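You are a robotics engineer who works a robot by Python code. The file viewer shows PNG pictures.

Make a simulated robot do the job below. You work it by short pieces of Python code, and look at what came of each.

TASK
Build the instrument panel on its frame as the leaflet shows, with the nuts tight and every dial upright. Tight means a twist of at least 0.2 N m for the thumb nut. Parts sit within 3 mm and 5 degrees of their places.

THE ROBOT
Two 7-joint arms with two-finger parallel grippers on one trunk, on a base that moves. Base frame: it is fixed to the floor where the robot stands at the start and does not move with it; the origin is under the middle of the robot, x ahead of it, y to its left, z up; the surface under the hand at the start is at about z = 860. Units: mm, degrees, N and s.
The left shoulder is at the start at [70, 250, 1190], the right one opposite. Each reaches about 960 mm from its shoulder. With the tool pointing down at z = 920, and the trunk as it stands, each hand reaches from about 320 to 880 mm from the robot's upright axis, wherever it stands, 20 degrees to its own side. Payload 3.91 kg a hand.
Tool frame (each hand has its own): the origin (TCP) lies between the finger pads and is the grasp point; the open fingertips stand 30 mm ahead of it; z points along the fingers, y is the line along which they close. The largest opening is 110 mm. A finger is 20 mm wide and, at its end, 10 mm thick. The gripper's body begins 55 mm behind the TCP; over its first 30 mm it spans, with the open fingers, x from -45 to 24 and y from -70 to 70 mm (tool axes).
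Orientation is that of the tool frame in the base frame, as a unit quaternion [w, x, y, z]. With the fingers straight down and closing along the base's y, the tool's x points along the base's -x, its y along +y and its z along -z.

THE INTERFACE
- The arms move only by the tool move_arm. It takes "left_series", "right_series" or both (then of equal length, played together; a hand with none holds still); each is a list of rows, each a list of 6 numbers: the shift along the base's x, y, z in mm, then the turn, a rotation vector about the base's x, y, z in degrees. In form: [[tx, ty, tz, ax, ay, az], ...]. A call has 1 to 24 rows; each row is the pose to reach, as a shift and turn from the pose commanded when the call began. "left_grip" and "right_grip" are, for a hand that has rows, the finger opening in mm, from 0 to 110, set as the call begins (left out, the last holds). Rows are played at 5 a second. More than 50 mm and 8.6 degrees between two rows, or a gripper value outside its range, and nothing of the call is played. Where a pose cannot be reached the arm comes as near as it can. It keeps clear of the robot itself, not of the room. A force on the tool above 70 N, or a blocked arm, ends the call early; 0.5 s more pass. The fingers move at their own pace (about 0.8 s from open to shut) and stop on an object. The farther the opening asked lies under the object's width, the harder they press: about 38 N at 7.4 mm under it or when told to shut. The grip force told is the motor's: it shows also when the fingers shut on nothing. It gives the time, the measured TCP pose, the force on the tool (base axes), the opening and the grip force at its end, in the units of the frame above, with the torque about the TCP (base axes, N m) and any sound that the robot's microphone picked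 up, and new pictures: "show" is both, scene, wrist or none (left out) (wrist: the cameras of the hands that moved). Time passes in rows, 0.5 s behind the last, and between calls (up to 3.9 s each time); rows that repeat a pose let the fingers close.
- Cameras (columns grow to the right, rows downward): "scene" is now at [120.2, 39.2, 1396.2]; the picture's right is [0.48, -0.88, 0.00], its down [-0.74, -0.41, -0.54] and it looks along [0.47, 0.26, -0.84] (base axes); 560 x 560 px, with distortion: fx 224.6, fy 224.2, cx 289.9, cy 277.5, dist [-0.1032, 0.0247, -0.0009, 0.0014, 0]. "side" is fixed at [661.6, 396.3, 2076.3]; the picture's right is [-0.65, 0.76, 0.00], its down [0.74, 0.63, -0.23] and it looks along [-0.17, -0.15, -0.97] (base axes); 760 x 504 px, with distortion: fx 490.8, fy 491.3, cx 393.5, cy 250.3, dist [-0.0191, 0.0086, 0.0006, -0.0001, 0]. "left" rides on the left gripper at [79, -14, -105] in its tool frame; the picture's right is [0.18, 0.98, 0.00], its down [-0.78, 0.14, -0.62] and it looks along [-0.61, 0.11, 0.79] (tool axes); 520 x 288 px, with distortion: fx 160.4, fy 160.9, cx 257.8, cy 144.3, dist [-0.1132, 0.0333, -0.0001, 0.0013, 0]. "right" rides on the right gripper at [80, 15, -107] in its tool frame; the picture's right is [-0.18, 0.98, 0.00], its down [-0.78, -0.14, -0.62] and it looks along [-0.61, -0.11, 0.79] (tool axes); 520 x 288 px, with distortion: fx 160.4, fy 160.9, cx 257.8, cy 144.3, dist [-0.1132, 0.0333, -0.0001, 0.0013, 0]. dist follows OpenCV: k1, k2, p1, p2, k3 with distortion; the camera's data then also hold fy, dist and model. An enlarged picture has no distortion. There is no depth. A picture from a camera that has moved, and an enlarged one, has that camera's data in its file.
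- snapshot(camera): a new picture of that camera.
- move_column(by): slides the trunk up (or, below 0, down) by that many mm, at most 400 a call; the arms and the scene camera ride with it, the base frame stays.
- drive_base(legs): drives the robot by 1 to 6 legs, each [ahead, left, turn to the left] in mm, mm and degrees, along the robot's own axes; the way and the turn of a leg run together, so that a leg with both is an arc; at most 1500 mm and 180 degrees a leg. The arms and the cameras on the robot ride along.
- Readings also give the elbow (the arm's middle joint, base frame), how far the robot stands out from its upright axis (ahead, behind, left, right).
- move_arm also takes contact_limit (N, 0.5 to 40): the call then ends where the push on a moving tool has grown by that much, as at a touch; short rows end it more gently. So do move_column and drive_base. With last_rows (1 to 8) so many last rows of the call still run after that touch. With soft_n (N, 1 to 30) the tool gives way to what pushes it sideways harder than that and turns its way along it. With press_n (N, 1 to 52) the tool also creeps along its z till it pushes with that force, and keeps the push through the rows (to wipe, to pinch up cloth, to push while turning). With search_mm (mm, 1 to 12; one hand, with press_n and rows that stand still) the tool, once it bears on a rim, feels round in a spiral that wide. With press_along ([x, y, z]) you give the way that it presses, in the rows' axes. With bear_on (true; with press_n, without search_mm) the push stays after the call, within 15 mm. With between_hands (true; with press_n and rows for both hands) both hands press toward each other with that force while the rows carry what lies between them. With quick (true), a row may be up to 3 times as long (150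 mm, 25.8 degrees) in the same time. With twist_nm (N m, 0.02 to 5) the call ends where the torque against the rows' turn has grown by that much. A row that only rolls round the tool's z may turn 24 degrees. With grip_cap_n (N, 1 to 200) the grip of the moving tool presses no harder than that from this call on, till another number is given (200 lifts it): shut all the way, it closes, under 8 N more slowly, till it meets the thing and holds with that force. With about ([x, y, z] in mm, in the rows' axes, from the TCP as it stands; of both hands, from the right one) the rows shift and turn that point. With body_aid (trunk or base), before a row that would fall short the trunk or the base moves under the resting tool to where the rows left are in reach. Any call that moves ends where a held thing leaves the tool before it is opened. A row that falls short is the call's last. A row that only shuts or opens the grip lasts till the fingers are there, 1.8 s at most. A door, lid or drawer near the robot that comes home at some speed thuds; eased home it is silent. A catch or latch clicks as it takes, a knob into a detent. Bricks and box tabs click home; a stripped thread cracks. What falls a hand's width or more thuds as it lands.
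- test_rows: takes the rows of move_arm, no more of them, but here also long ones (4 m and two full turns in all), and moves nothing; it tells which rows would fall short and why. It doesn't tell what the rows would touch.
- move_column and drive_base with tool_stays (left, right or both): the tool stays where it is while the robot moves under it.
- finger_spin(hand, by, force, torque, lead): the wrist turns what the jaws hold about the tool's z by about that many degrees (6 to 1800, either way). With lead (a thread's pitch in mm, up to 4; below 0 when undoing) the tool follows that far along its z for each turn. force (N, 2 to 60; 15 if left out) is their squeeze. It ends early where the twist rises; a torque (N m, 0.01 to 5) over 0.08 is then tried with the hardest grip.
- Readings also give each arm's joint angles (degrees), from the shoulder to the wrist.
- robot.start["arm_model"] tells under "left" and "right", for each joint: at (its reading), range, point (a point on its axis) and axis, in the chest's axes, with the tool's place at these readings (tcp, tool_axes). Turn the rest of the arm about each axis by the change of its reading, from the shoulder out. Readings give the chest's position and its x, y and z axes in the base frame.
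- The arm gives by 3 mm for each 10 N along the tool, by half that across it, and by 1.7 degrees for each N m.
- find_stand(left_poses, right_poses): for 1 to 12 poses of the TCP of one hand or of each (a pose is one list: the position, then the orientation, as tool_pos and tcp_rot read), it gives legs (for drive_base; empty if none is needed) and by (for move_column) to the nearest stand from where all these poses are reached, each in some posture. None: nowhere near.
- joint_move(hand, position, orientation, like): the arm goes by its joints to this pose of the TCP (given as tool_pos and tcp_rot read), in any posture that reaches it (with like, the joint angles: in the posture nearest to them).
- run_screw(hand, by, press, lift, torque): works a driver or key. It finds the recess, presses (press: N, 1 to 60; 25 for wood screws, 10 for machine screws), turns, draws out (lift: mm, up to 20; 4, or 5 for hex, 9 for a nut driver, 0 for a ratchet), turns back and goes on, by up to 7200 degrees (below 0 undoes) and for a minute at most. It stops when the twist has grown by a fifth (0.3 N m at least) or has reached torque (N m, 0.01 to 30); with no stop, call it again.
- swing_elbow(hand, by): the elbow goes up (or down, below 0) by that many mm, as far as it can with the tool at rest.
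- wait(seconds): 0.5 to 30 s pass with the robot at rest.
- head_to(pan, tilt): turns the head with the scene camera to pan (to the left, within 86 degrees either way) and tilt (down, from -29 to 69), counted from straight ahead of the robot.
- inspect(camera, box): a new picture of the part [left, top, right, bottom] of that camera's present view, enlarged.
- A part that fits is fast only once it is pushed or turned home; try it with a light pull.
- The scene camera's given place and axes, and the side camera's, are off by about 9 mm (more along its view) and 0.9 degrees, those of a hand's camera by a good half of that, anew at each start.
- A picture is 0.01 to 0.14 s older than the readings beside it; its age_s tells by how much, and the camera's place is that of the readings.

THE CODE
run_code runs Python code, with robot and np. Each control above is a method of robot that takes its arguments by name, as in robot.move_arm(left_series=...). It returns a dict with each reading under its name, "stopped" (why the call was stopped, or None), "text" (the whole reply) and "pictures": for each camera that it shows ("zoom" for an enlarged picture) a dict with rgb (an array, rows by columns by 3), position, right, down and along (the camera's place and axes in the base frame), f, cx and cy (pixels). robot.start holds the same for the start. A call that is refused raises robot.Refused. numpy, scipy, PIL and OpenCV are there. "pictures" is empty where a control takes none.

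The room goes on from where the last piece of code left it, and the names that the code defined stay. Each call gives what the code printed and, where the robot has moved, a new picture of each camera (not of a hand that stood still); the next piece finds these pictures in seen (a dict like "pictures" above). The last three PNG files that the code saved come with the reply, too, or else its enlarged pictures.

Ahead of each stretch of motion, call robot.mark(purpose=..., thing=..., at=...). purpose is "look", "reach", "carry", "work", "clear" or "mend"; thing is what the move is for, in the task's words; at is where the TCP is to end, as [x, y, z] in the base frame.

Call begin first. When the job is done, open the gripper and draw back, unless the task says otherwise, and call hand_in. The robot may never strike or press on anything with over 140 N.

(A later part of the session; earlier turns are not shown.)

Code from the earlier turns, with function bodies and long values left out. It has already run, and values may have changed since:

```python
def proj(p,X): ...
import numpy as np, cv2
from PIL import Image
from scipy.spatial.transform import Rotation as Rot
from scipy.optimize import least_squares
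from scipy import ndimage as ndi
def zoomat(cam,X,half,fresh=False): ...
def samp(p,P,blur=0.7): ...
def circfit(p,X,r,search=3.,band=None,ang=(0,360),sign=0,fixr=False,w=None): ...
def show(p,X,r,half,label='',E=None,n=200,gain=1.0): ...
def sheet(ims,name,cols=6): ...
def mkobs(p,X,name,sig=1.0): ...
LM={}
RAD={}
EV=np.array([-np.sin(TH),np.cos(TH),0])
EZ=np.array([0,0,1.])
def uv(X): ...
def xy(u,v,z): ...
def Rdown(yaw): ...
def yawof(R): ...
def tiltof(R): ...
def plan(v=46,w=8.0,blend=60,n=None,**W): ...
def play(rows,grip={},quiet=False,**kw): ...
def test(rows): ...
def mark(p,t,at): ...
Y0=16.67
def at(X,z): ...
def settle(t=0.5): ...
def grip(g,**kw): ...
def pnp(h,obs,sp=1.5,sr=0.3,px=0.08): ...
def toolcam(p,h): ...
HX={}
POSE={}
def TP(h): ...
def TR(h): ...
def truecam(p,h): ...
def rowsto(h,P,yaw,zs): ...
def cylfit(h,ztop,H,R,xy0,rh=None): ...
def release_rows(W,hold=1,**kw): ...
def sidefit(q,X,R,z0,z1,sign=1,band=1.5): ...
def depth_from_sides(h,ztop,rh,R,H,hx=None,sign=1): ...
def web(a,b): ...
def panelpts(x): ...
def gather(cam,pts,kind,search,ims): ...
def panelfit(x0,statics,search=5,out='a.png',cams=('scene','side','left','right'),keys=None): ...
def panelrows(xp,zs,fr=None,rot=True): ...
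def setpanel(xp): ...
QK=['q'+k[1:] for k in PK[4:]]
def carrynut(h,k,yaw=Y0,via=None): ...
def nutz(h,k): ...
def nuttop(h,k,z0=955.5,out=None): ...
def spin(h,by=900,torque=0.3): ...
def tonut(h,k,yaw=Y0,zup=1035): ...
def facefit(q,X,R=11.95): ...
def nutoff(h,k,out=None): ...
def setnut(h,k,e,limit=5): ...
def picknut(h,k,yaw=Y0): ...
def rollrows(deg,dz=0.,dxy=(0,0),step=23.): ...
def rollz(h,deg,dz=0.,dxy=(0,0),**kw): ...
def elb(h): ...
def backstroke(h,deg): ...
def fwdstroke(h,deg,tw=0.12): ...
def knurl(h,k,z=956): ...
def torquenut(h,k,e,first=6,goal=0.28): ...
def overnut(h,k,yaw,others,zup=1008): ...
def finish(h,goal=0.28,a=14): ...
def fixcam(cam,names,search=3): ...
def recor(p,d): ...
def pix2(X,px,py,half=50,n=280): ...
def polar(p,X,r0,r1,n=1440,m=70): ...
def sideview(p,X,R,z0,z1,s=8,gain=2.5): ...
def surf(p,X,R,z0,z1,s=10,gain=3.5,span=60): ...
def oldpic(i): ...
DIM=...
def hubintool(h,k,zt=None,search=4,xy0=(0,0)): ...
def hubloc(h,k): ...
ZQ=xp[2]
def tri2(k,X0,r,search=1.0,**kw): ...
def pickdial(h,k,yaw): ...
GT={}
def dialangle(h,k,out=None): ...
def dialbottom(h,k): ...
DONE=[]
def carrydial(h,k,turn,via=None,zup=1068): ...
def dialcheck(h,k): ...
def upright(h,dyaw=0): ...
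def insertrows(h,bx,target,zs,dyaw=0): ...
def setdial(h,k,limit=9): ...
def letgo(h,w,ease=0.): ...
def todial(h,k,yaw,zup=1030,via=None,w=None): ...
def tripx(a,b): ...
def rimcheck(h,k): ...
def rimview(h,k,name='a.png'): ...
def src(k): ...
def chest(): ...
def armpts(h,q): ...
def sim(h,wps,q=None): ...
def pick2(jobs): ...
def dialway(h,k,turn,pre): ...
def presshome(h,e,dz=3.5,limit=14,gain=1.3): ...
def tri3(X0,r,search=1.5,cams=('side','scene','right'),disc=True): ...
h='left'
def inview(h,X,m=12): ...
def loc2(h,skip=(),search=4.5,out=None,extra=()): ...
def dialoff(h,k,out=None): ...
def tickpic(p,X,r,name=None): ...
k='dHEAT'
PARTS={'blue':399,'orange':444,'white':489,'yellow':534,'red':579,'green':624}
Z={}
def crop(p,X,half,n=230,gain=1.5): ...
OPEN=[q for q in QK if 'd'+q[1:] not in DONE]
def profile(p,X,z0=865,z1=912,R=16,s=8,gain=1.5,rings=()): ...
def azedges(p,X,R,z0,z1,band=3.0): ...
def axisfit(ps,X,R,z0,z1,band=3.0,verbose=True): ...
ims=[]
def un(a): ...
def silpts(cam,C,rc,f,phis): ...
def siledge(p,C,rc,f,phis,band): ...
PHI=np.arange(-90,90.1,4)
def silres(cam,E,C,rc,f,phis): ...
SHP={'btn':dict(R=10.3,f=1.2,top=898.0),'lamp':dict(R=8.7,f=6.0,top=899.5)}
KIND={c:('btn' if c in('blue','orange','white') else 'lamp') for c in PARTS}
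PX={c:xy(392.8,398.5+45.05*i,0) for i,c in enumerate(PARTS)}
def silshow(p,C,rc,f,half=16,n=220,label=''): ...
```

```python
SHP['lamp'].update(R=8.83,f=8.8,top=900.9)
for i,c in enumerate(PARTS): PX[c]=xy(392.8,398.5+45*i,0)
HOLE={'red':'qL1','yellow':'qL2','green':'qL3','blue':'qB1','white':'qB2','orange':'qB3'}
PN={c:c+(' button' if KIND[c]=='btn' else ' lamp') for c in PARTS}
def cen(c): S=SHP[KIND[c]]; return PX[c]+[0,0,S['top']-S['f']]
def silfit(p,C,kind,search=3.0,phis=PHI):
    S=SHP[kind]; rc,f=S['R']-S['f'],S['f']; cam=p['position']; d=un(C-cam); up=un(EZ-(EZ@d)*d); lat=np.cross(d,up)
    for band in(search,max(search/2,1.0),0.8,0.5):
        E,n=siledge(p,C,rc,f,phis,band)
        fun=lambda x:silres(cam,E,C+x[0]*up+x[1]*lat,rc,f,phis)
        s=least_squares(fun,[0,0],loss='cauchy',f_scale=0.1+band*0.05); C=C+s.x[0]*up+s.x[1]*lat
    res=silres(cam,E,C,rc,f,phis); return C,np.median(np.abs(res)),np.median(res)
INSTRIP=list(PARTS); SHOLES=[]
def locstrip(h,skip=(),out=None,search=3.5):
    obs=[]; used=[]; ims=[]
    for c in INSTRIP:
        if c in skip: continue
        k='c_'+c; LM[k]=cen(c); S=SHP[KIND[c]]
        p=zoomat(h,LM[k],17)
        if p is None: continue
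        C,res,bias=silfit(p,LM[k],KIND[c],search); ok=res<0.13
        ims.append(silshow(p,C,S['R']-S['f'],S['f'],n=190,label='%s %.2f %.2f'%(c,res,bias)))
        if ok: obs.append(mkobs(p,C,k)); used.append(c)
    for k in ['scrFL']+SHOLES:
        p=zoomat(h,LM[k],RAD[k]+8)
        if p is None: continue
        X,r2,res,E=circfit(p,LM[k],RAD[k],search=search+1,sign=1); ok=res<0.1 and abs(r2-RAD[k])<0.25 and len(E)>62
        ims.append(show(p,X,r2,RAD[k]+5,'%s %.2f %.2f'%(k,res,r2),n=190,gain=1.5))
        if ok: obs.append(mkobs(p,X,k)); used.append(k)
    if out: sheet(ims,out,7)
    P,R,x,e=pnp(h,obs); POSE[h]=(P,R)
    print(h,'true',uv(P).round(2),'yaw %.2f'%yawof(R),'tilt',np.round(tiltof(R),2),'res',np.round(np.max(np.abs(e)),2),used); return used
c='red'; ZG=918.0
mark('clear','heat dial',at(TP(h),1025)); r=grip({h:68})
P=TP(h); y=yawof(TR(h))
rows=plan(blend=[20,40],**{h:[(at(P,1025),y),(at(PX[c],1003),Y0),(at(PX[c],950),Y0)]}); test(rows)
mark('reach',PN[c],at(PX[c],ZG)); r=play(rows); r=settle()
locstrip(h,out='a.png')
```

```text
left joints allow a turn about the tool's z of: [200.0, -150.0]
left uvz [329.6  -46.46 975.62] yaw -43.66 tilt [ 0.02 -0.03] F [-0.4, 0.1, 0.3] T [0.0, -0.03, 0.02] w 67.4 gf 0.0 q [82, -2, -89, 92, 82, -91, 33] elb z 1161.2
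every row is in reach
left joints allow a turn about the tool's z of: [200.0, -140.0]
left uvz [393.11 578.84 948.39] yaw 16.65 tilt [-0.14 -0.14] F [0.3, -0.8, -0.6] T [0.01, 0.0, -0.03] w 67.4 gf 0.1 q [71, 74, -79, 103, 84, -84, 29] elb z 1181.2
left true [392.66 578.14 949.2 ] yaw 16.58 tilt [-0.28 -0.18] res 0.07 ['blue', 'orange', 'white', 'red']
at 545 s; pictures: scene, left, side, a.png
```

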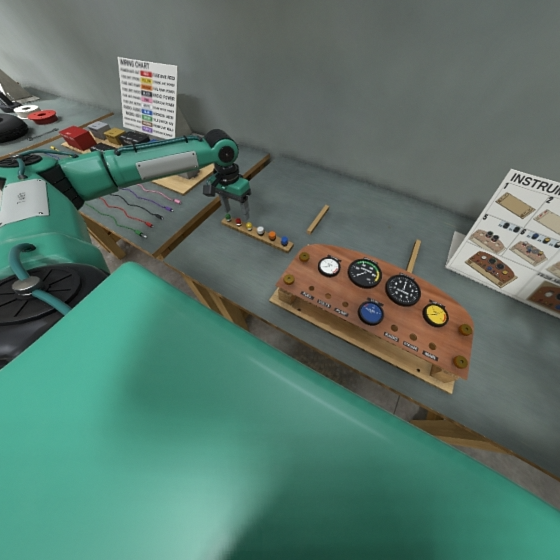

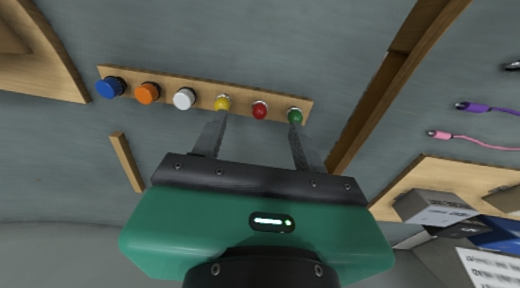

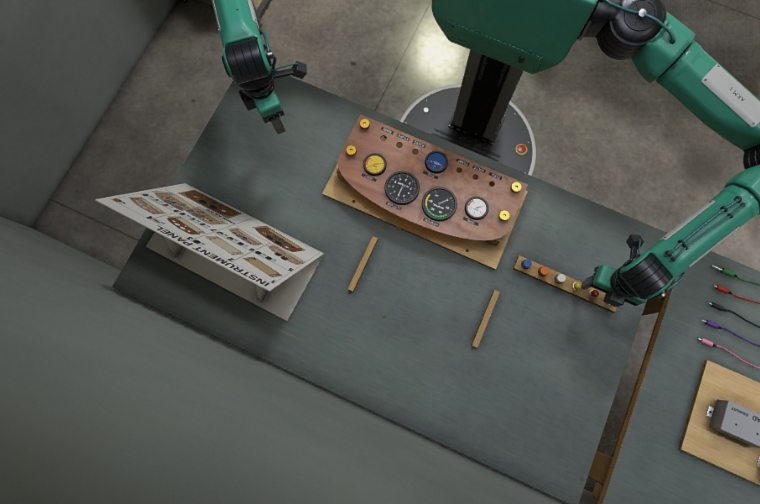

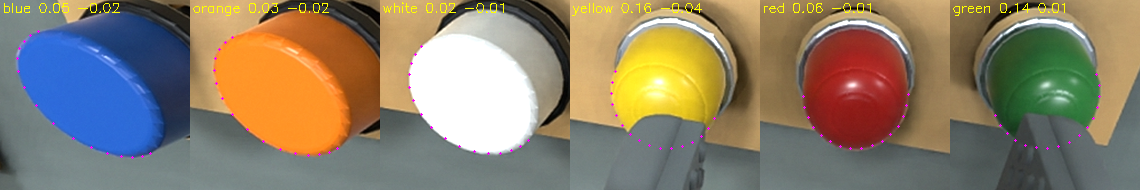

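```python
dsc=fixcam('scene',['scrNL','scrNR','tFR','tNR','tNL','tFL','qL1','qL2','qL3','qB1','qB2','qB3'],search=5)
import io,contextlib
T_=[]
for kk in DONE:
    with contextlib.redirect_stdout(io.StringIO()): X,im=tri3(LM[kk],RAD[kk],cams=('side','scene'))
    print(kk,(uv(X)-uv(LM['q'+kk[1:]])).round(2))
    T_.append(tickpic(zoomat('side',LM[kk],DIM[kk]['rb']+2),LM[kk]-[0,0,.6],DIM[kk]['rb']-2))
Image.fromarray(np.vstack(T_)).save('b.png')
def toolfit(h,c,x0,search=3.0):
    """cap centre in the tool, its z given"""
    p=zoomat(h,TP(h)+TR(h)@x0,17); q=toolcam(p,h); S=SHP[KIND[c]]
    C,res,bias=silfit(q,np.array([-x0[0],x0[1],-x0[2]]),KIND[c],search,phis=np.arange(-50,50.1,2.5))
    cam=q['position']; C=cam+(C-cam)*(-x0[2]-cam[2])/(C[2]-cam[2])
    return np.array([-C[0],C[1],-C[2]]),res,bias,silshow(q,C,S['R']-S['f'],S['f'],half=24,n=380,label=c)
def pickpart(h,c,w=32):
    r=play(plan(v=13,blend=4,**{h:[(at(PX[c],ZG+14),Y0),(at(PX[c],ZG),Y0)]}),grip={h:w})
    if r['stopped']: return False
    locstrip(h,search=2.5); d=uv(TP(h)-at(PX[c],ZG)); print('off',d.round(2))
    if abs(d[0])>2.5 or abs(d[1])>3 or abs(d[2])>1.6: return False
    return grabpart(h,c)
def grabpart(h,c):
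    r=grip({h:2*SHP[KIND[c]]['R']-9})
    locstrip(h,skip=[c],search=2.5,out='a.png'); x0=TR(h).T@(cen(c)-TP(h))
    X,res,bias,im=toolfit(h,c,x0); print('cap in tool: expected',x0.round(2),'seen',X.round(2),round(res,2),round(bias,2)); Image.fromarray(im).save('c.png')
    HX[h]=X; GT[h]=TR(h).T@[0,0,-1.]; return True
print(pickpart(h,c))
```

```text
scene fix [-0.38  0.14  0.04  0.03  0.05 -0.02] 10 0.026
dAIR [-0.08 -0.13  8.49]
dALT [0.01 0.06 8.56]
dRPM [-0.02  0.01  8.55]
dFUEL [0.05 0.05 8.31]
dHEAT [-0.    0.02  8.43]
left joints allow a turn about the tool's z of: [200.0, -140.0]
left uvz [392.77 579.84 919.06] yaw 16.75 tilt [0.21 0.38] F [0.0, -0.4, 0.1] T [0.01, 0.0, -0.02] w 32.5 gf 0.0 q [74, 73, -87, 102, 83, -80, 29] elb z 1181.0
left true [393.33 579.12 919.73] yaw 16.63 tilt [0.11 0.31] res 0.21 ['blue', 'orange', 'white', 'yellow', 'red', 'green']
off [0.53 0.62 1.73]
False
at 547 s; pictures: scene, left, side, b.png
```

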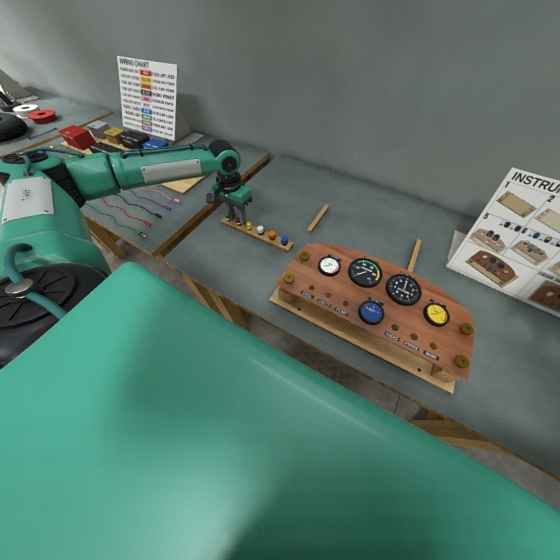

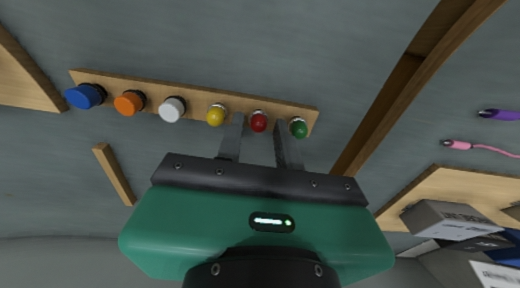

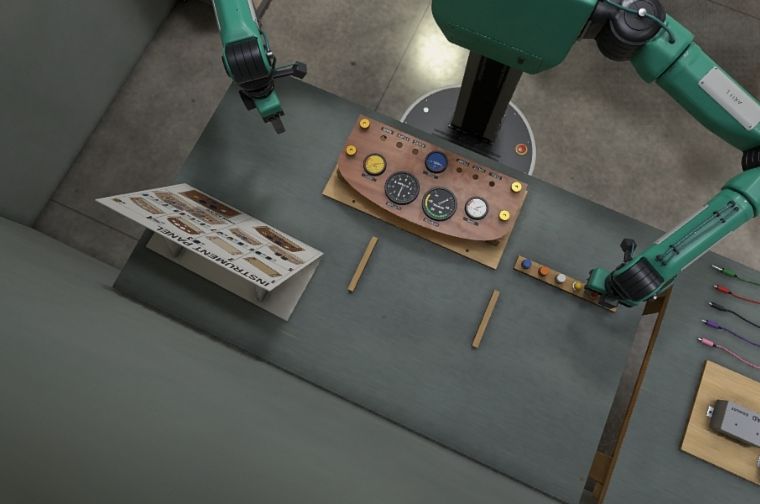

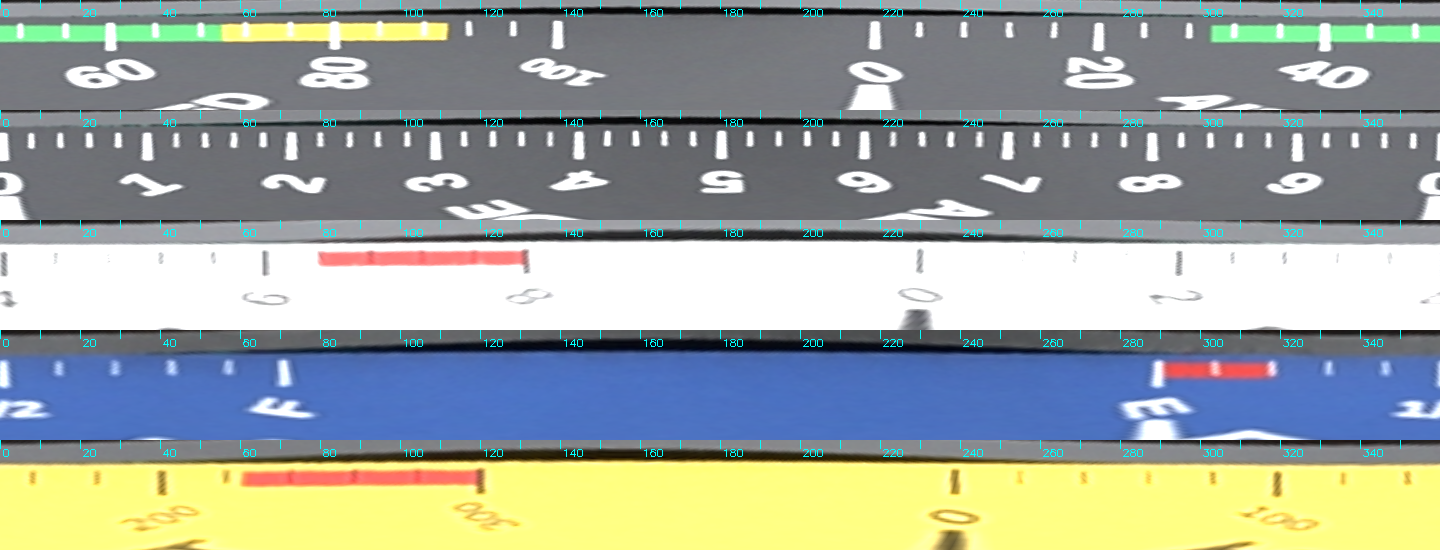

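```python
d=-xy(0.3,0.4,1.8)
r=play({h:[list(np.round(d,2))+[0,0,0]]})
print(grabpart(h,c))
```

```text
left joints allow a turn about the tool's z of: [200.0, -140.0]
left uvz [394.   578.65 917.41] yaw 16.77 tilt [0.15 0.31] F [0.6, -0.2, 1.1] T [0.0, 0.01, 0.0] w 32.5 gf 0.1 q [74, 73, -87, 102, 83, -80, 29] elb z 1179.2
left joints allow a turn about the tool's z of: [200.0, -140.0]
left uvz [392.57 578.08 917.24] yaw 16.73 tilt [0.47 0.05] F [-0.7, -0.3, 0.6] T [0.01, 0.02, -0.03] w 16.5 gf 28.8 q [74, 73, -87, 102, 82, -79, 30] elb z 1179.2
left true [392.18 577.9  917.53] yaw 16.64 tilt [0.42 0.11] res 0.28 ['blue', 'orange', 'white', 'yellow', 'green']
cap in tool: expected [-0.61  0.41 25.43] seen [-0.29  0.21 25.43] 0.03 0.0
True
at 548 s; pictures: scene, left, side, a.png, c.png
```

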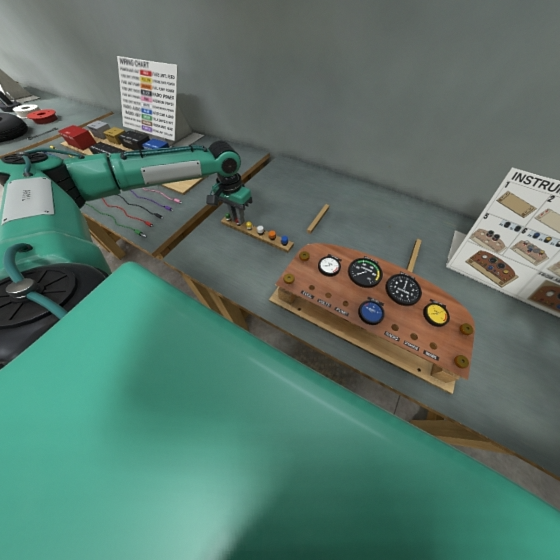

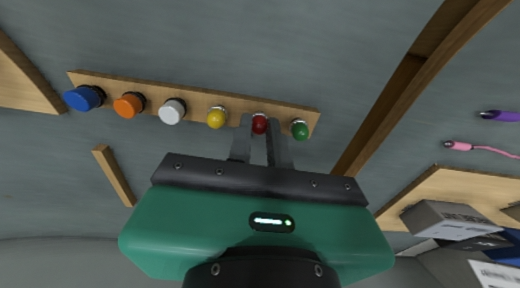

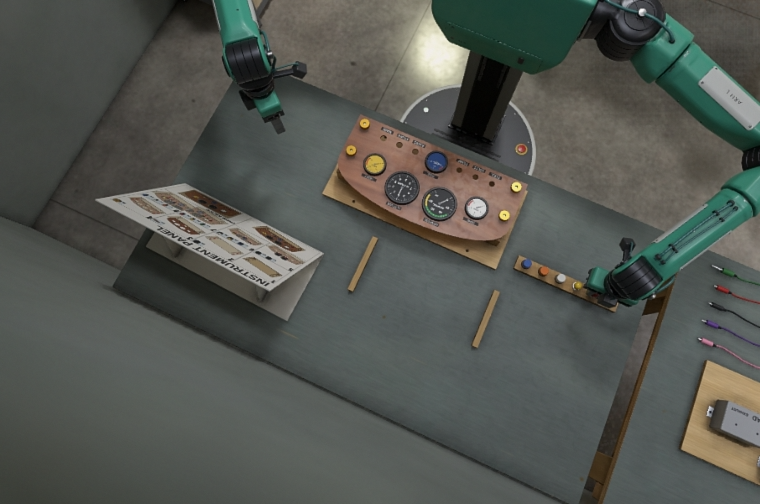

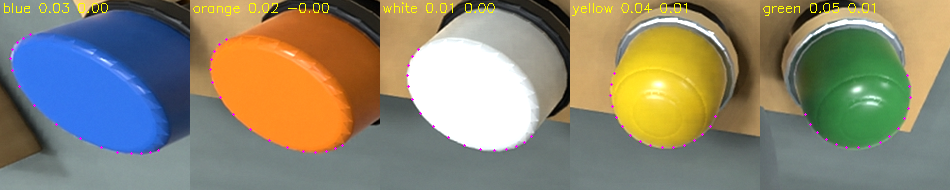

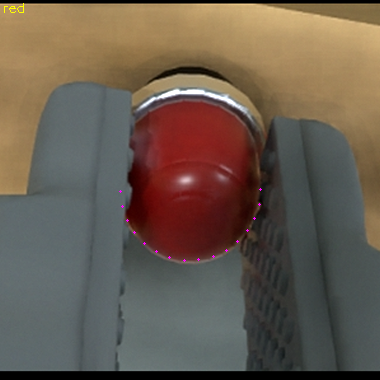

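```python
STEM={'lamp':23.0,'btn':23.0}; ZFL=881.6
def tipof(h,c): return HX[h]+GT[h]*(cen(c)[2]-ZFL+STEM[KIND[c]])
def partoff(h,c,out=None):
    loc2(h,skip=[HOLE[c]],out=out)
    X,res,bias,im=toolfit(h,c,HX[h],search=1.5)
    e=uv(TP(h)+TR(h)@tipof(h,c)-LM[HOLE[c]]); t=uv(TP(h)+TR(h)@HX[h]-LM[HOLE[c]])
    print('cap now',X.round(2),round(res,2),'tip - hole',e.round(2),'cap - hole',t.round(2),'flange over panel %.2f'%(t[2]-(cen(c)[2]-ZFL))); return e
def tipview(h,c,name='a.png',rs=None):
    B=TP(h)+TR(h)@tipof(h,c); rs=rs or RAD[HOLE[c]]-0.5
    p=truecam(zoomat(h,B,14),h); t=np.radians(np.arange(0,360,12)); U=np.c_[np.cos(t),np.sin(t),0*t]
    sc_=2.5; im=np.clip(cv2.resize(p['rgb'],None,fx=sc_,fy=sc_,interpolation=cv2.INTER_CUBIC)*2.0,0,255).astype(np.uint8)
    for pts,col in((B+rs*U,(255,0,255)),(LM[HOLE[c]]+RAD[HOLE[c]]*U,(0,255,255))):
        for X in pts: u=(proj(p,X)[0]+.5)*sc_-.5; cv2.circle(im,tuple(int(round(a)) for a in u),2,col,-1)
    Image.fromarray(im[:,300:1000]).save(name)
def carrypart(h,c,hover=5.0):
    R=Rdown(Y0); T=at(LM[HOLE[c]],ZQ+hover)-R@tipof(h,c); P=TP(h); zc=T[2]+40
    rows=plan(v=42,blend=[60,26],**{h:[(at(P,zc),Y0),(at(T,zc),Y0),(T,Y0)]}); test(rows)
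    mark('carry',PN[c],at(T,976)); r=play(rows); r=settle(); INSTRIP.remove(c)
    return partoff(h,c,out='b.png')
e=carrypart(h,c); tipview(h,c)
dsc=fixcam('scene',['scrNL','scrNR','tFR','tNR','tNL','tFL','qL3','qB1','qB2','qB3'],search=4)
B=TP(h)+TR(h)@tipof(h,c); p=recor(zoomat('scene',B+[0,0,12],30),dsc); Image.fromarray(np.clip(p['rgb']*1.6,0,255).astype(np.uint8)).save('c.png')
```

```text
every row is in reach
left joints allow a turn about the tool's z of: [260.0, -80.0]
left uvz [ 254.43  238.82 1002.87] yaw 16.80 tilt [-0.09  0.14] F [-0.4, 0.2, 0.3] T [0.01, -0.01, 0.01] w 16.5 gf 29.0 q [80, 42, -85, 134, 84, -94, 92] elb z 1168.9
left true [ 254.16  239.75 1003.01] yaw 16.81 tilt [-0.12  0.04] res 0.11 ['dALT', 'dFUEL', 'dHEAT', 'scrNL', 'scrNR', 'qL2', 'qL3', 'qB1', 'qB2']
cap now [-0.32  0.17 25.43] 0.03 tip - hole [0.11 0.39 4.24] cap - hole [ 0.17  0.7  37.74] flange over panel 27.24
scene fix [-0.35 -0.07 -0.03  0.01  0.04 -0.  ] 7 0.019
at 552 s; pictures: scene, left, side, b.png, a.png, c.png
```

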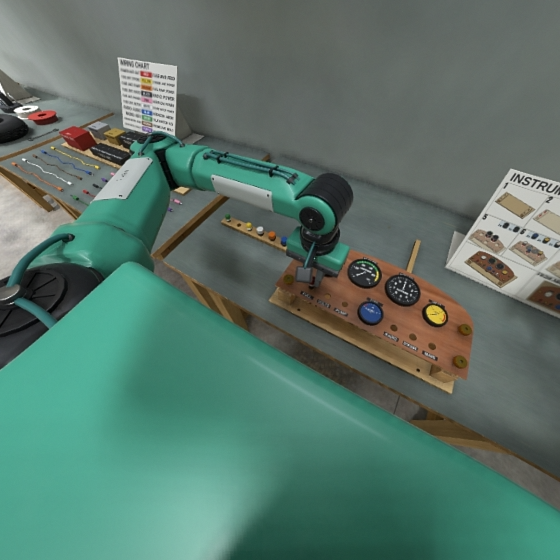

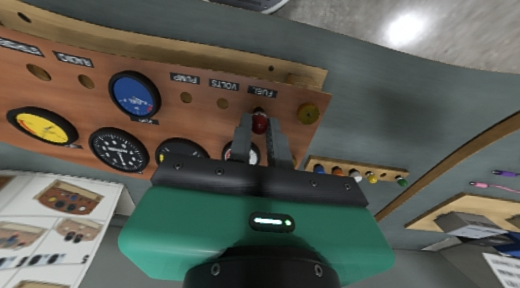

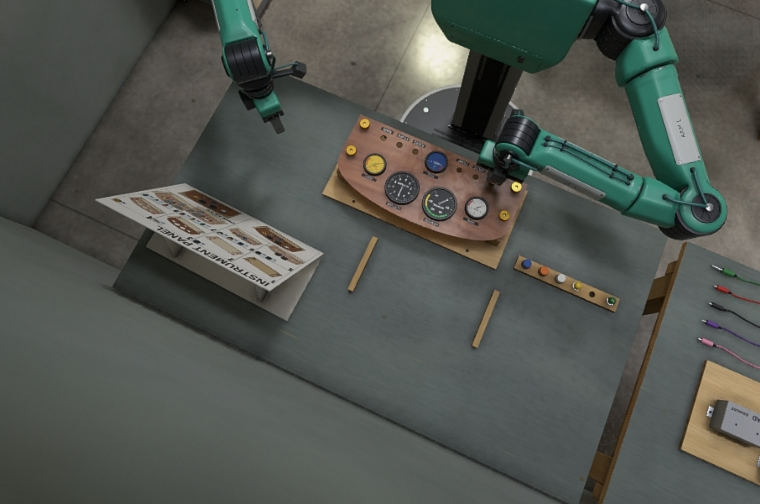

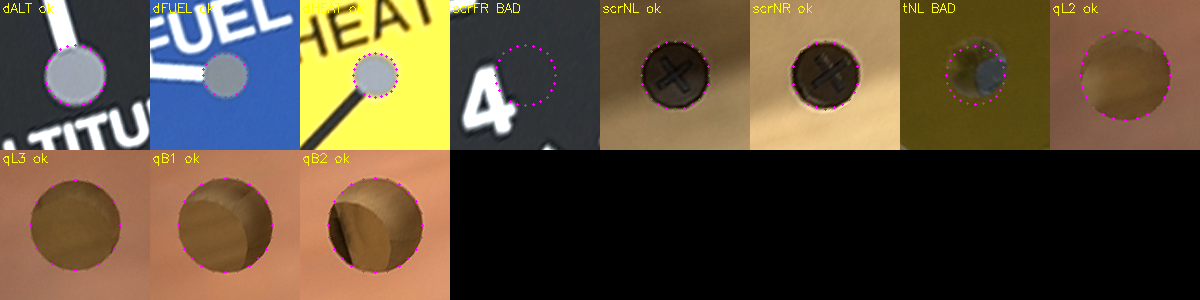

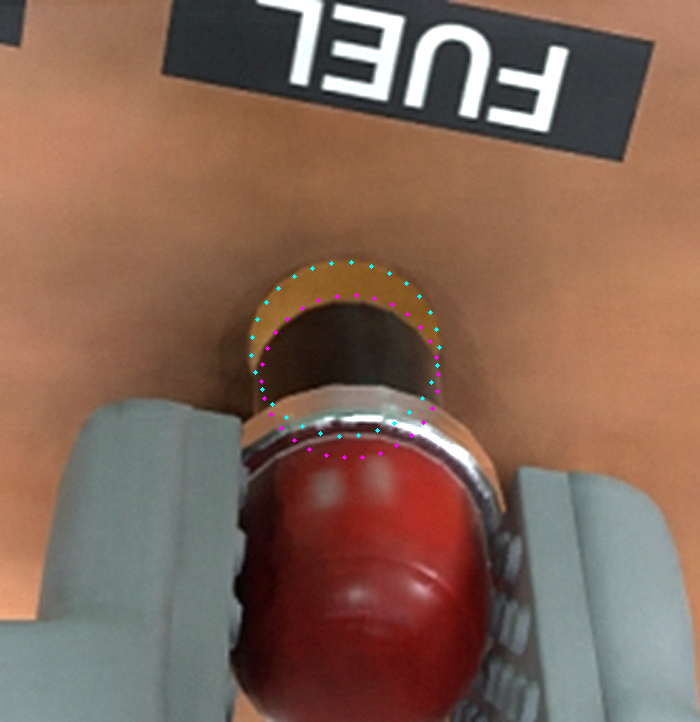

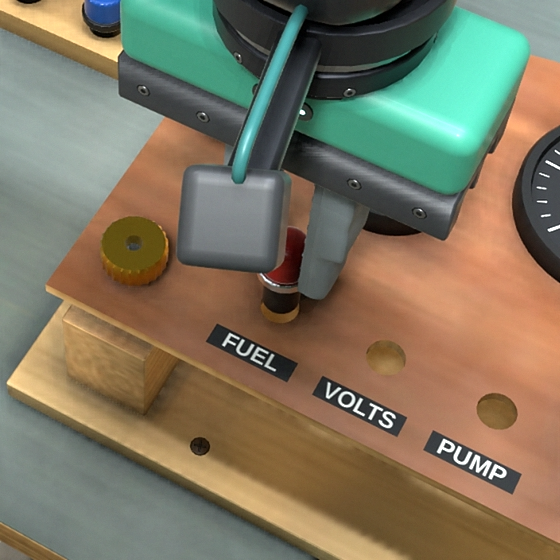

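```python
def stemcheck(h,c,scene=True):
    B=TP(h)+TR(h)@tipof(h,c); Rs=RAD[HOLE[c]]-0.2; out=[]
    ps=[truecam(zoomat(h,B,14),h)]+([recor(zoomat('scene',B+[0,0,5],20),dsc)] if scene else [])
    for p in ps:
        cc,r_,lat=azedges(p,B,Rs,B[2]+2.5,B[2]+5.5,band=0.9); print(' stem side offset %.2f along'%cc,uv(lat)[:2].round(2),'r %.2f'%r_); out.append((cc,lat))
    return ps,out
ps,o=stemcheck(h,c); B=TP(h)+TR(h)@tipof(h,c)
ims=[]
for p in ps:
    im=profile(p,B,z0=B[2]-22,z1=B[2]+18,R=12,s=20,gain=2.2)
    cv2.line(im,(240,0),(240,800),(255,0,255),1)
    for z in range(-20,18,2): cv2.line(im,(232,int((18-z)*20)),(248,int((18-z)*20)),(255,0,255),1); cv2.putText(im,str(z),(0,int((18-z)*20)+4),0,.4,(255,0,255),1)
    d=p['position']-B; print('cot',np.linalg.norm(d[:2])/d[2]); ims.append(im)
Image.fromarray(np.hstack(ims)).save('a.png')
```

```text
stem side offset -0.18 along [-0.2   0.98] r 7.03
 stem side offset -0.36 along [-0.33  0.94] r 6.96
cot 0.4863084455135865
cot 0.5954526315112244
at 552 s; pictures: a.png
```

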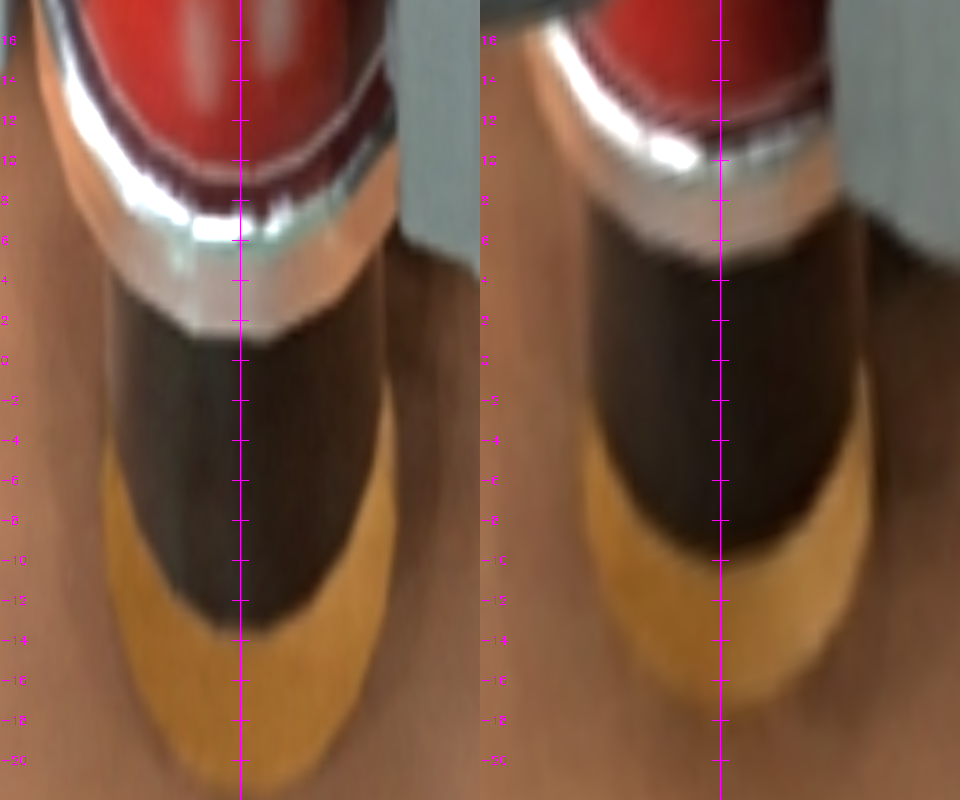

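```python
def setpart(h,c,e,limit=10,rot=False):
    zs=np.array([3,1.5,0,-1.5,-3,-5.5,-9,-13,-17,-20,-22,-23.5,-25,-26.5])
    d=-xy(e[0],e[1],0); rv=np.zeros(3)
    if rot:
        R=upright(h); rv=Rot.from_matrix(R@TR(h).T).as_rotvec(degrees=True); d=d-at((R-TR(h))@tipof(h,c),0)
    r=play({h:[[round(float(a),3) for a in (d[0],d[1],min(z-e[2],0),*rv)] for z in zs]},contact_limit=limit)
    return r,partoff(h,c)
r,e=setpart(h,c,np.array([0.1,0.15,e[2]]))
```

```text
STOPPED: stopped in row 14 (left hand): the force on the tool changed by as much as was asked; the commanded pose now lies on the row's line, as far along as the tool got
left joints allow a turn about the tool's z of: [260.0, -80.0] | heard: snap | stopped in row 14 (left hand): the force on the tool changed by as much as was asked; the commanded pose now lies on the row's line, as far along as the tool got
left uvz [254.39 239.88 976.64] yaw 16.91 tilt [0.06 0.08] F [-1.1, -1.2, 1.0] T [0.03, 0.02, -0.01] w 16.5 gf 28.9 q [78, 42, -87, 133, 80, -93, 91] elb z 1150.8
left true [253.82 239.12 977.02] yaw 16.79 tilt [-0.05  0.05] res 0.12 ['dALT', 'dFUEL', 'dHEAT', 'scrNL', 'qL2', 'qL3', 'qB1']
cap now [-0.6  -0.17 25.43] 0.14 tip - hole [ -0.21  -0.16 -21.75] cap - hole [-0.16  0.11 11.75] flange over panel 1.25
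at 556 s; pictures: scene, left, side, 2263_zoom.png, 2264_zoom.png, 2265_zoom.png
```

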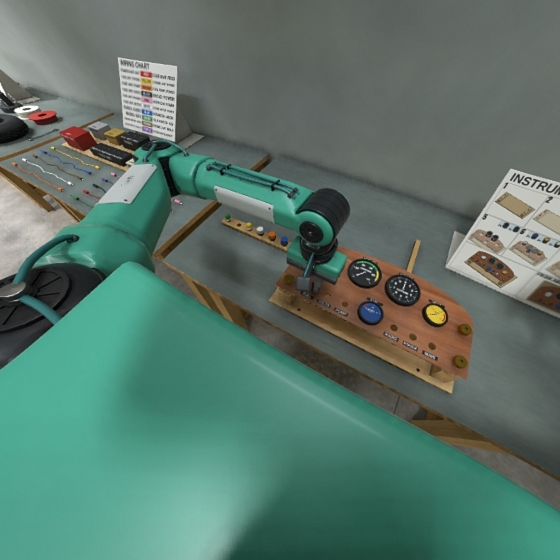

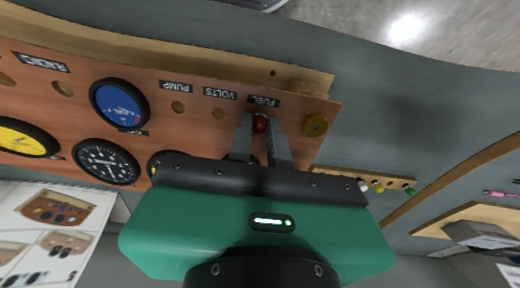

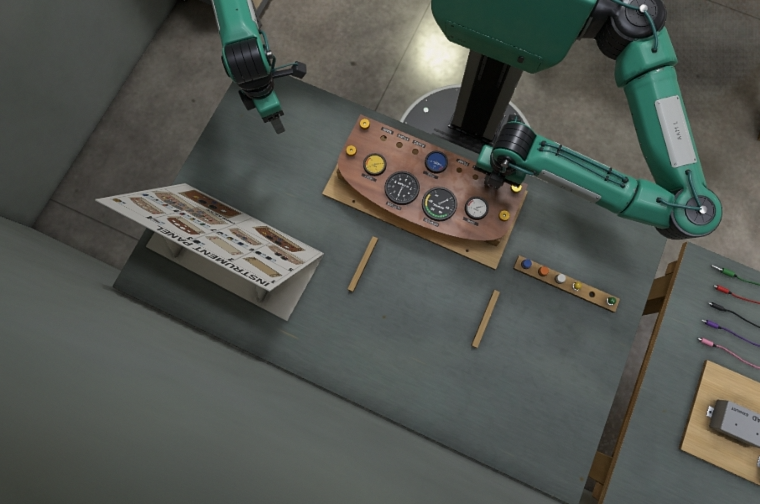

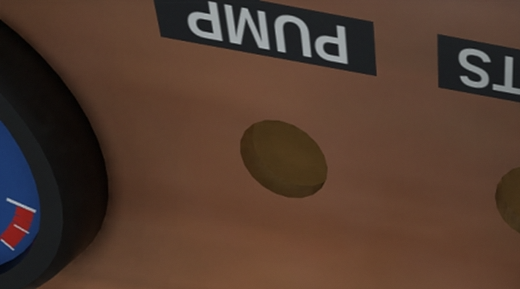

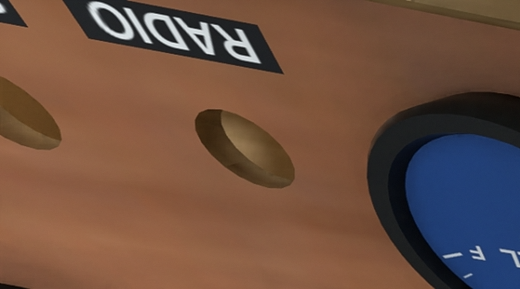

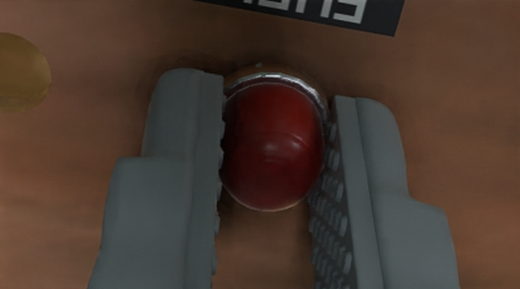

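```python
def addhole(c):
    k='h_'+c; X0=at(PX[c],872.5); r0=7.3 if KIND[c]=='lamp' else 8.3
    obs=[]; rr=[]
    for cam in('side','scene'):
        p=zoomat(cam,X0,14)
        if cam=='scene': p=recor(p,dsc)
        X,r2,res,E=circfit(p,X0,r0,search=1.5,sign=1); rr.append((round(r2,2),round(res,2)))
        if res<0.15: obs.append((p['position'],un(X-p['position'])))
    if len(obs)==2:
        A=sum(np.eye(3)-np.outer(v,v) for _,v in obs); X=np.linalg.solve(A,sum((np.eye(3)-np.outer(v,v))@o for o,v in obs)); print('strip hole',c,uv(X).round(2),rr)
    else: print('strip hole',c,'not seen',rr)
dsc=fixcam('scene',['scrNL','scrNR','tFR','tNR','tNL','tFL','qL3','qB1','qB2','qB3'],search=4); addhole('red')
FIT=[]
def fetch(h,done,c,ease=0.):
    FIT.append(done); OPEN.remove(HOLE[done])
    mark('clear',PN[done],at(TP(h),1020)); letgo(h,32,ease=ease)
    P=TP(h); y=yawof(TR(h))
    rows=plan(blend=[20,40],**{h:[(at(P,1022),y),(at(PX[c],1012),Y0),(at(PX[c],946),Y0)]}); test(rows)
    mark('reach',PN[c],at(PX[c],ZG)); r=play(rows); r=settle()
    return locstrip(h,out='a.png')
def seatcheck(c):
    global dsc
    with contextlib.redirect_stdout(io.StringIO()): dsc=fixcam('scene',['scrNL','scrNR','tFR','tNR','tNL','tFL']+OPEN,search=4)
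    S=SHP[KIND[c]]; C0=LM[HOLE[c]]+[0,0,cen(c)[2]-ZFL]; obs=[]; rs=[]
    for cam in('side','scene'):
        p=zoomat(cam,C0,17)
        if cam=='scene': p=recor(p,dsc)
        C,res,bias=silfit(p,C0,KIND[c],1.5); obs.append((p['position'],un(C-p['position']))); rs.append(round(res,2))
    A=sum(np.eye(3)-np.outer(v,v) for _,v in obs); X=np.linalg.solve(A,sum((np.eye(3)-np.outer(v,v))@o for o,v in obs))
    print(c,'cap - seat',(uv(X)-uv(C0)).round(2),rs)
def pickpart(h,c,w=32):
    r=play(plan(v=13,blend=4,**{h:[(at(PX[c],ZG+14),Y0),(at(PX[c],ZG-0.8),Y0)]}))
    if r['stopped']: return False
    locstrip(h,search=2.5); d=uv(TP(h)-at(PX[c],ZG)); print('off',d.round(2))
    if abs(d[0])>2.5 or abs(d[1])>3 or d[2]<-1.8 or d[2]>(1.2 if KIND[c]=='lamp' else 3.5): return False
    return grabpart(h,c)
c='yellow'; u_=fetch(h,'red',c); seatcheck('red')
if len(u_)>=3: print(pickpart(h,c))
```

```text
scene fix [-0.29  0.    0.02  0.02  0.03 -0.  ] 7 0.03
strip hole red [392.97 578.54 872.29] [(np.float64(7.78), 0.07), (np.float64(7.72), 0.07)]
left joints allow a turn about the tool's z of: [260.0, -80.0]
left uvz [253.51 239.71 976.31] yaw 16.95 tilt [0.03 0.17] F [0.1, 1.0, 0.5] T [0.01, 0.0, 0.02] w 31.7 gf 0.1 q [78, 42, -87, 133, 80, -93, 91] elb z 1150.8
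every row is in reach
left joints allow a turn about the tool's z of: [200.0, -130.0]
left uvz [393.87 536.33 948.41] yaw 16.87 tilt [ 0.09 -0.12] F [-0.2, 0.2, -0.3] T [0.01, 0.03, -0.02] w 31.7 gf 0.1 q [75, 71, -84, 106, 83, -83, 35] elb z 1182.9
left true [393.36 534.16 947.87] yaw 16.72 tilt [ 0.03 -0.07] res 0.18 ['blue', 'orange', 'white', 'yellow', 'green', 'scrFL']
red cap - seat [ 0.06 -0.03  1.43] [np.float64(0.03), np.float64(0.02)]
left joints allow a turn about the tool's z of: [200.0, -130.0]
left uvz [393.56 532.83 916.96] yaw 16.81 tilt [ 0.   -0.05] F [-0.2, 0.0, 0.6] T [-0.03, 0.06, 0.01] w 31.7 gf 0.0 q [72, 70, -85, 105, 81, -80, 36] elb z 1174.6
left true [392.77 532.18 918.34] yaw 16.65 tilt [-0.03 -0.05] res 0.04 ['blue', 'orange', 'white', 'yellow', 'green']
off [-0.03 -1.32  0.34]
left joints allow a turn about the tool's z of: [200.0, -130.0]
left uvz [393.62 532.65 916.51] yaw 16.83 tilt [ 0.01 -0.  ] F [-0.4, 0.7, 3.0] T [0.03, -0.01, 0.0] w 16.4 gf 28.4 q [72, 70, -85, 105, 81, -80, 36] elb z 1172.2
left true [392.66 532.37 917.12] yaw 16.69 tilt [-0.03  0.02] res 0.05 ['blue', 'orange', 'white', 'green']
cap in tool: expected [-0.15  1.14 25.02] seen [-0.52 -0.13 25.02] 0.1 -0.01
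True
at 562 s; pictures: scene, left, side, a.png, c.png
```

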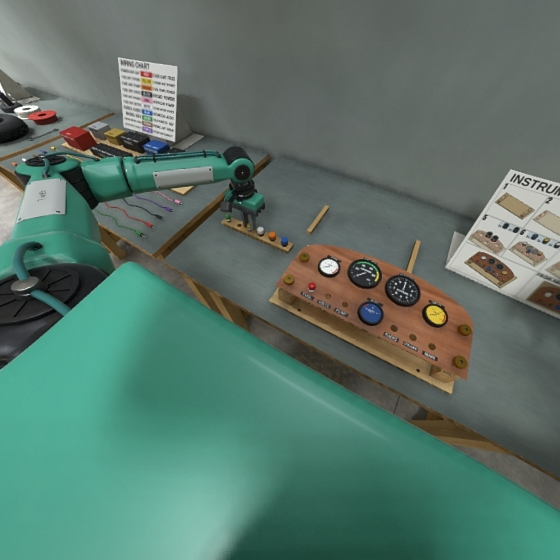

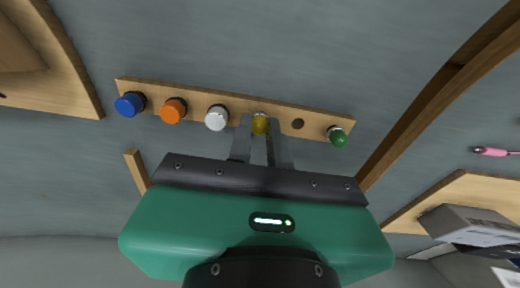

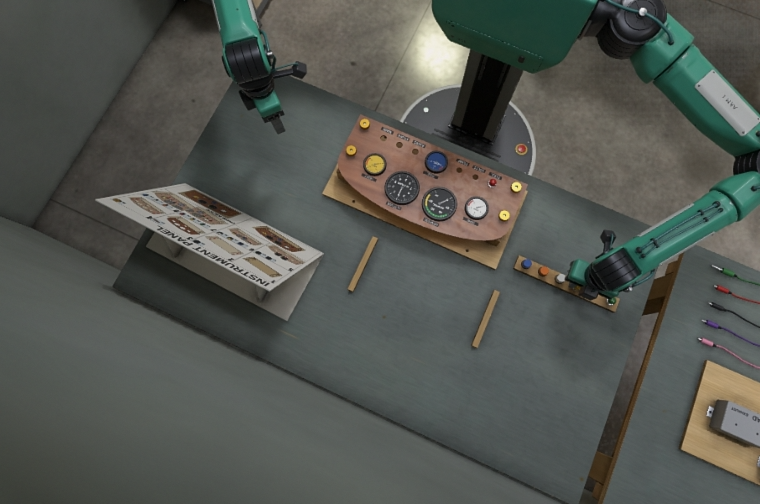

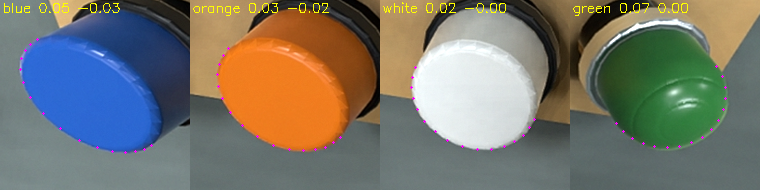

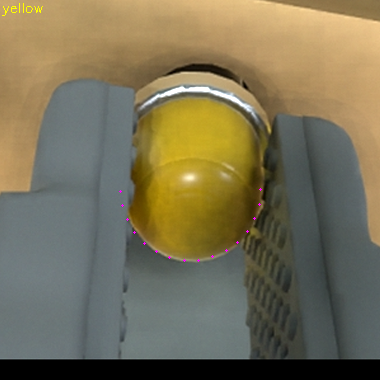

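```python
ZFL=880.4; STEM={'lamp':21.9,'btn':21.9}
for cc in('red',):
    LM['h_'+cc]=at(PX[cc],872.4); RAD['h_'+cc]=7.75; SHOLES.append('h_'+cc)
def stemoff(h,c):
    """the stem's lower rim as the hand camera sees it, against the hole"""
    B=TP(h)+TR(h)@tipof(h,c); Rs=RAD[HOLE[c]]-0.16; p=truecam(zoomat(h,B,14),h); dd=p['position']-B; a0=np.degrees(np.arctan2(dd[1],dd[0]))
    X,r2,res,E=circfit(p,B+[0,0,2.0],Rs,search=0,band=1.2,sign=1,ang=(a0-55,a0+55),fixr=True)
    cc,r_,lat=azedges(p,B,Rs,B[2]+2.5,B[2]+5.5,band=0.9)
    d=uv(X-B)[:2]; e=uv(B-LM[HOLE[c]])
    print(' rim - model',d.round(2),'res',round(res,2),'; sides %.2f r %.2f'%(cc*np.sign(lat@EV),r_),'-> rim - hole',(e[:2]+d).round(2))
    return np.r_[e[:2]+d,e[2]],res
e=carrypart(h,c); e2,res=stemoff(h,c); tipview(h,c,rs=6.0)
p=recor(zoomat('scene',LM['qL1']+[0,0,6],22),dsc); Image.fromarray(np.clip(p['rgb']*1.6,0,255).astype(np.uint8)).save('c.png')
```

```text
every row is in reach
left joints allow a turn about the tool's z of: [260.0, -80.0]
left uvz [ 254.26  195.87 1002.28] yaw 16.68 tilt [ 0.   -0.06] F [0.3, -0.5, 0.5] T [0.0, -0.01, 0.02] w 16.4 gf 28.7 q [80, 34, -85, 131, 83, -95, 96] elb z 1164.9
left true [ 253.29  196.44 1002.79] yaw 16.69 tilt [-0.03 -0.01] res 0.14 ['dALT', 'dFUEL', 'dHEAT', 'scrNL', 'scrNR', 'tFR', 'qL3', 'qB1', 'qB2', 'qB3']
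cap now [-0.54  0.48 25.02] 0.13 tip - hole [-0.33  1.05  4.34] cap - hole [-0.35  1.05 37.94] flange over panel 26.24
 rim - model [-0.3   0.42] res 0.06 ; sides -0.19 r 6.60 -> rim - hole [-0.63  1.46]
at 567 s; pictures: scene, left, side, b.png, a.png, c.png
```

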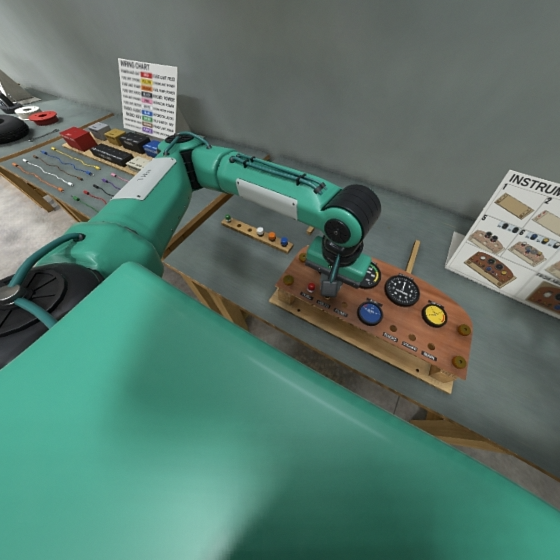

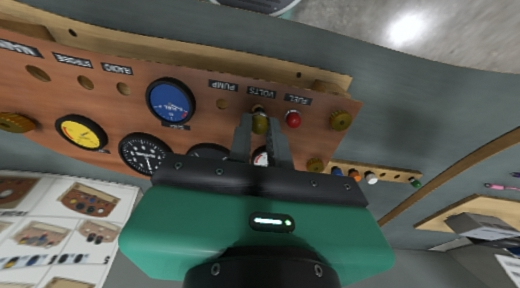

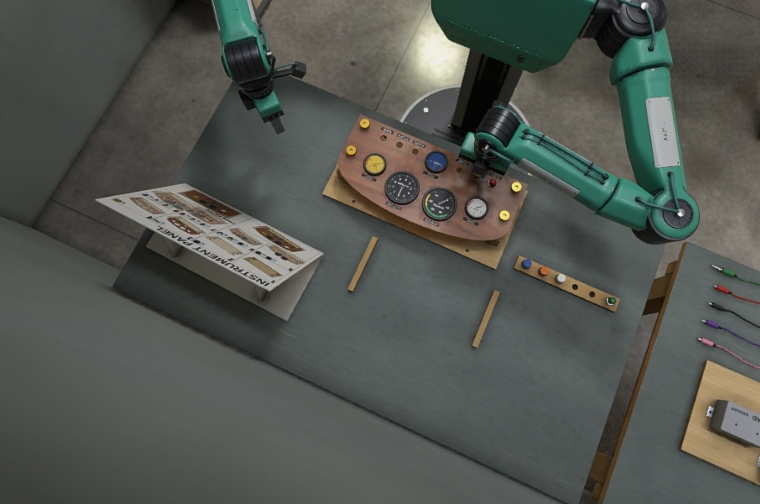

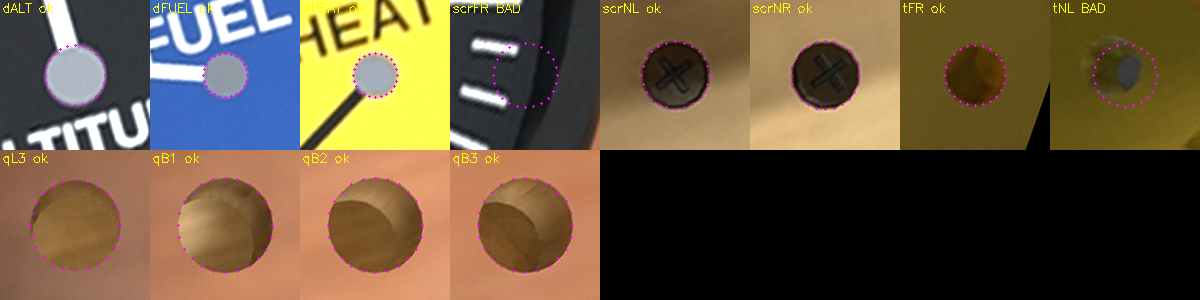

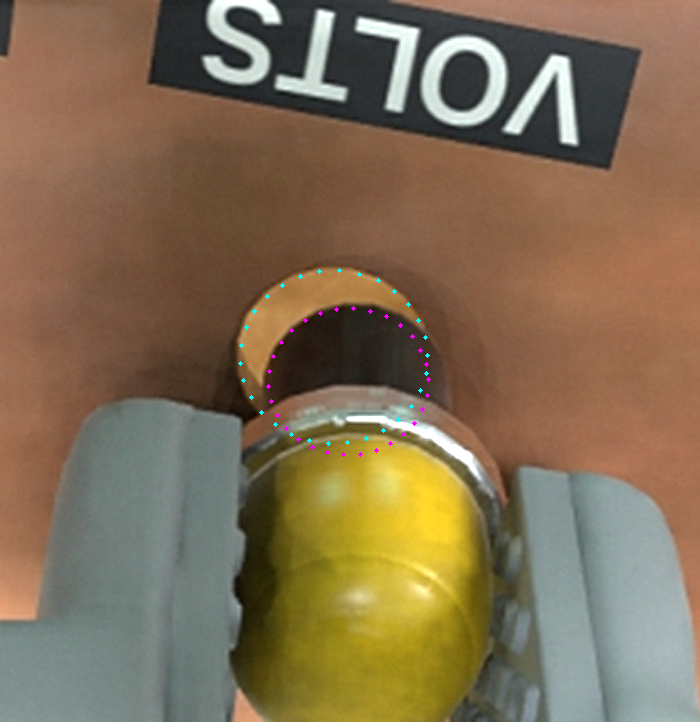

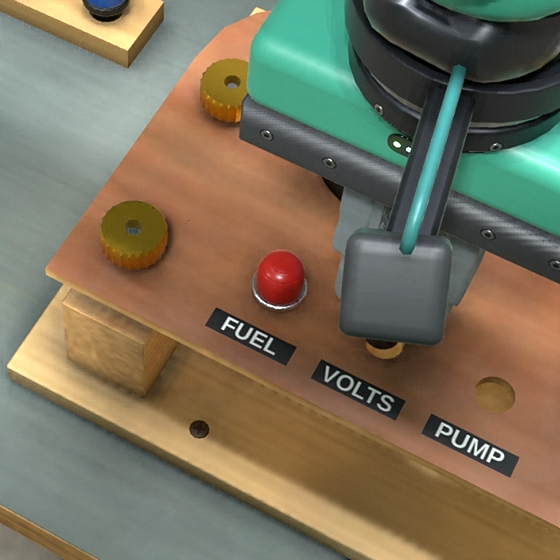

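```python
def setpart(h,c,e,limit=10):
    zs=np.array([3,1.5,0,-1.5,-3,-5.5,-9,-13,-17,-19.5,-21.5,-23,-24.5,-26]); d=-xy(e[0],e[1],0)
    r=play({h:[[round(float(a),3) for a in (d[0],d[1],min(z-e[2],0),0,0,0)] for z in zs]},contact_limit=limit)
    return r,partoff(h,c)
r,e=setpart(h,c,np.array([-0.55,1.4,e[2]]))
```

```text
STOPPED: stopped in row 14 (left hand): the force on the tool changed by as much as was asked; the commanded pose now lies on the row's line, as far along as the tool got
left joints allow a turn about the tool's z of: [270.0, -80.0] | heard: snap | stopped in row 14 (left hand): the force on the tool changed by as much as was asked; the commanded pose now lies on the row's line, as far along as the tool got
left uvz [254.61 195.22 974.62] yaw 16.80 tilt [-0.2   0.05] F [-3.1, -0.6, -0.4] T [-0.03, -0.01, 0.0] w 16.4 gf 28.7 q [78, 34, -87, 130, 79, -93, 96] elb z 1148.6
left true [254.07 195.21 976.33] yaw 16.69 tilt [-0.31  0.02] res 0.1 ['dALT', 'dFUEL', 'dHEAT', 'scrNL', 'scrNR', 'qL3', 'qB1', 'qB2']
cap now [-0.71  0.21 25.02] 0.02 tip - hole [  0.34  -0.45 -22.12] cap - hole [ 0.39 -0.29 11.48] flange over panel -0.22
at 570 s; pictures: scene, left, side, 2357_zoom.png, 2358_zoom.png, 2359_zoom.png
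```

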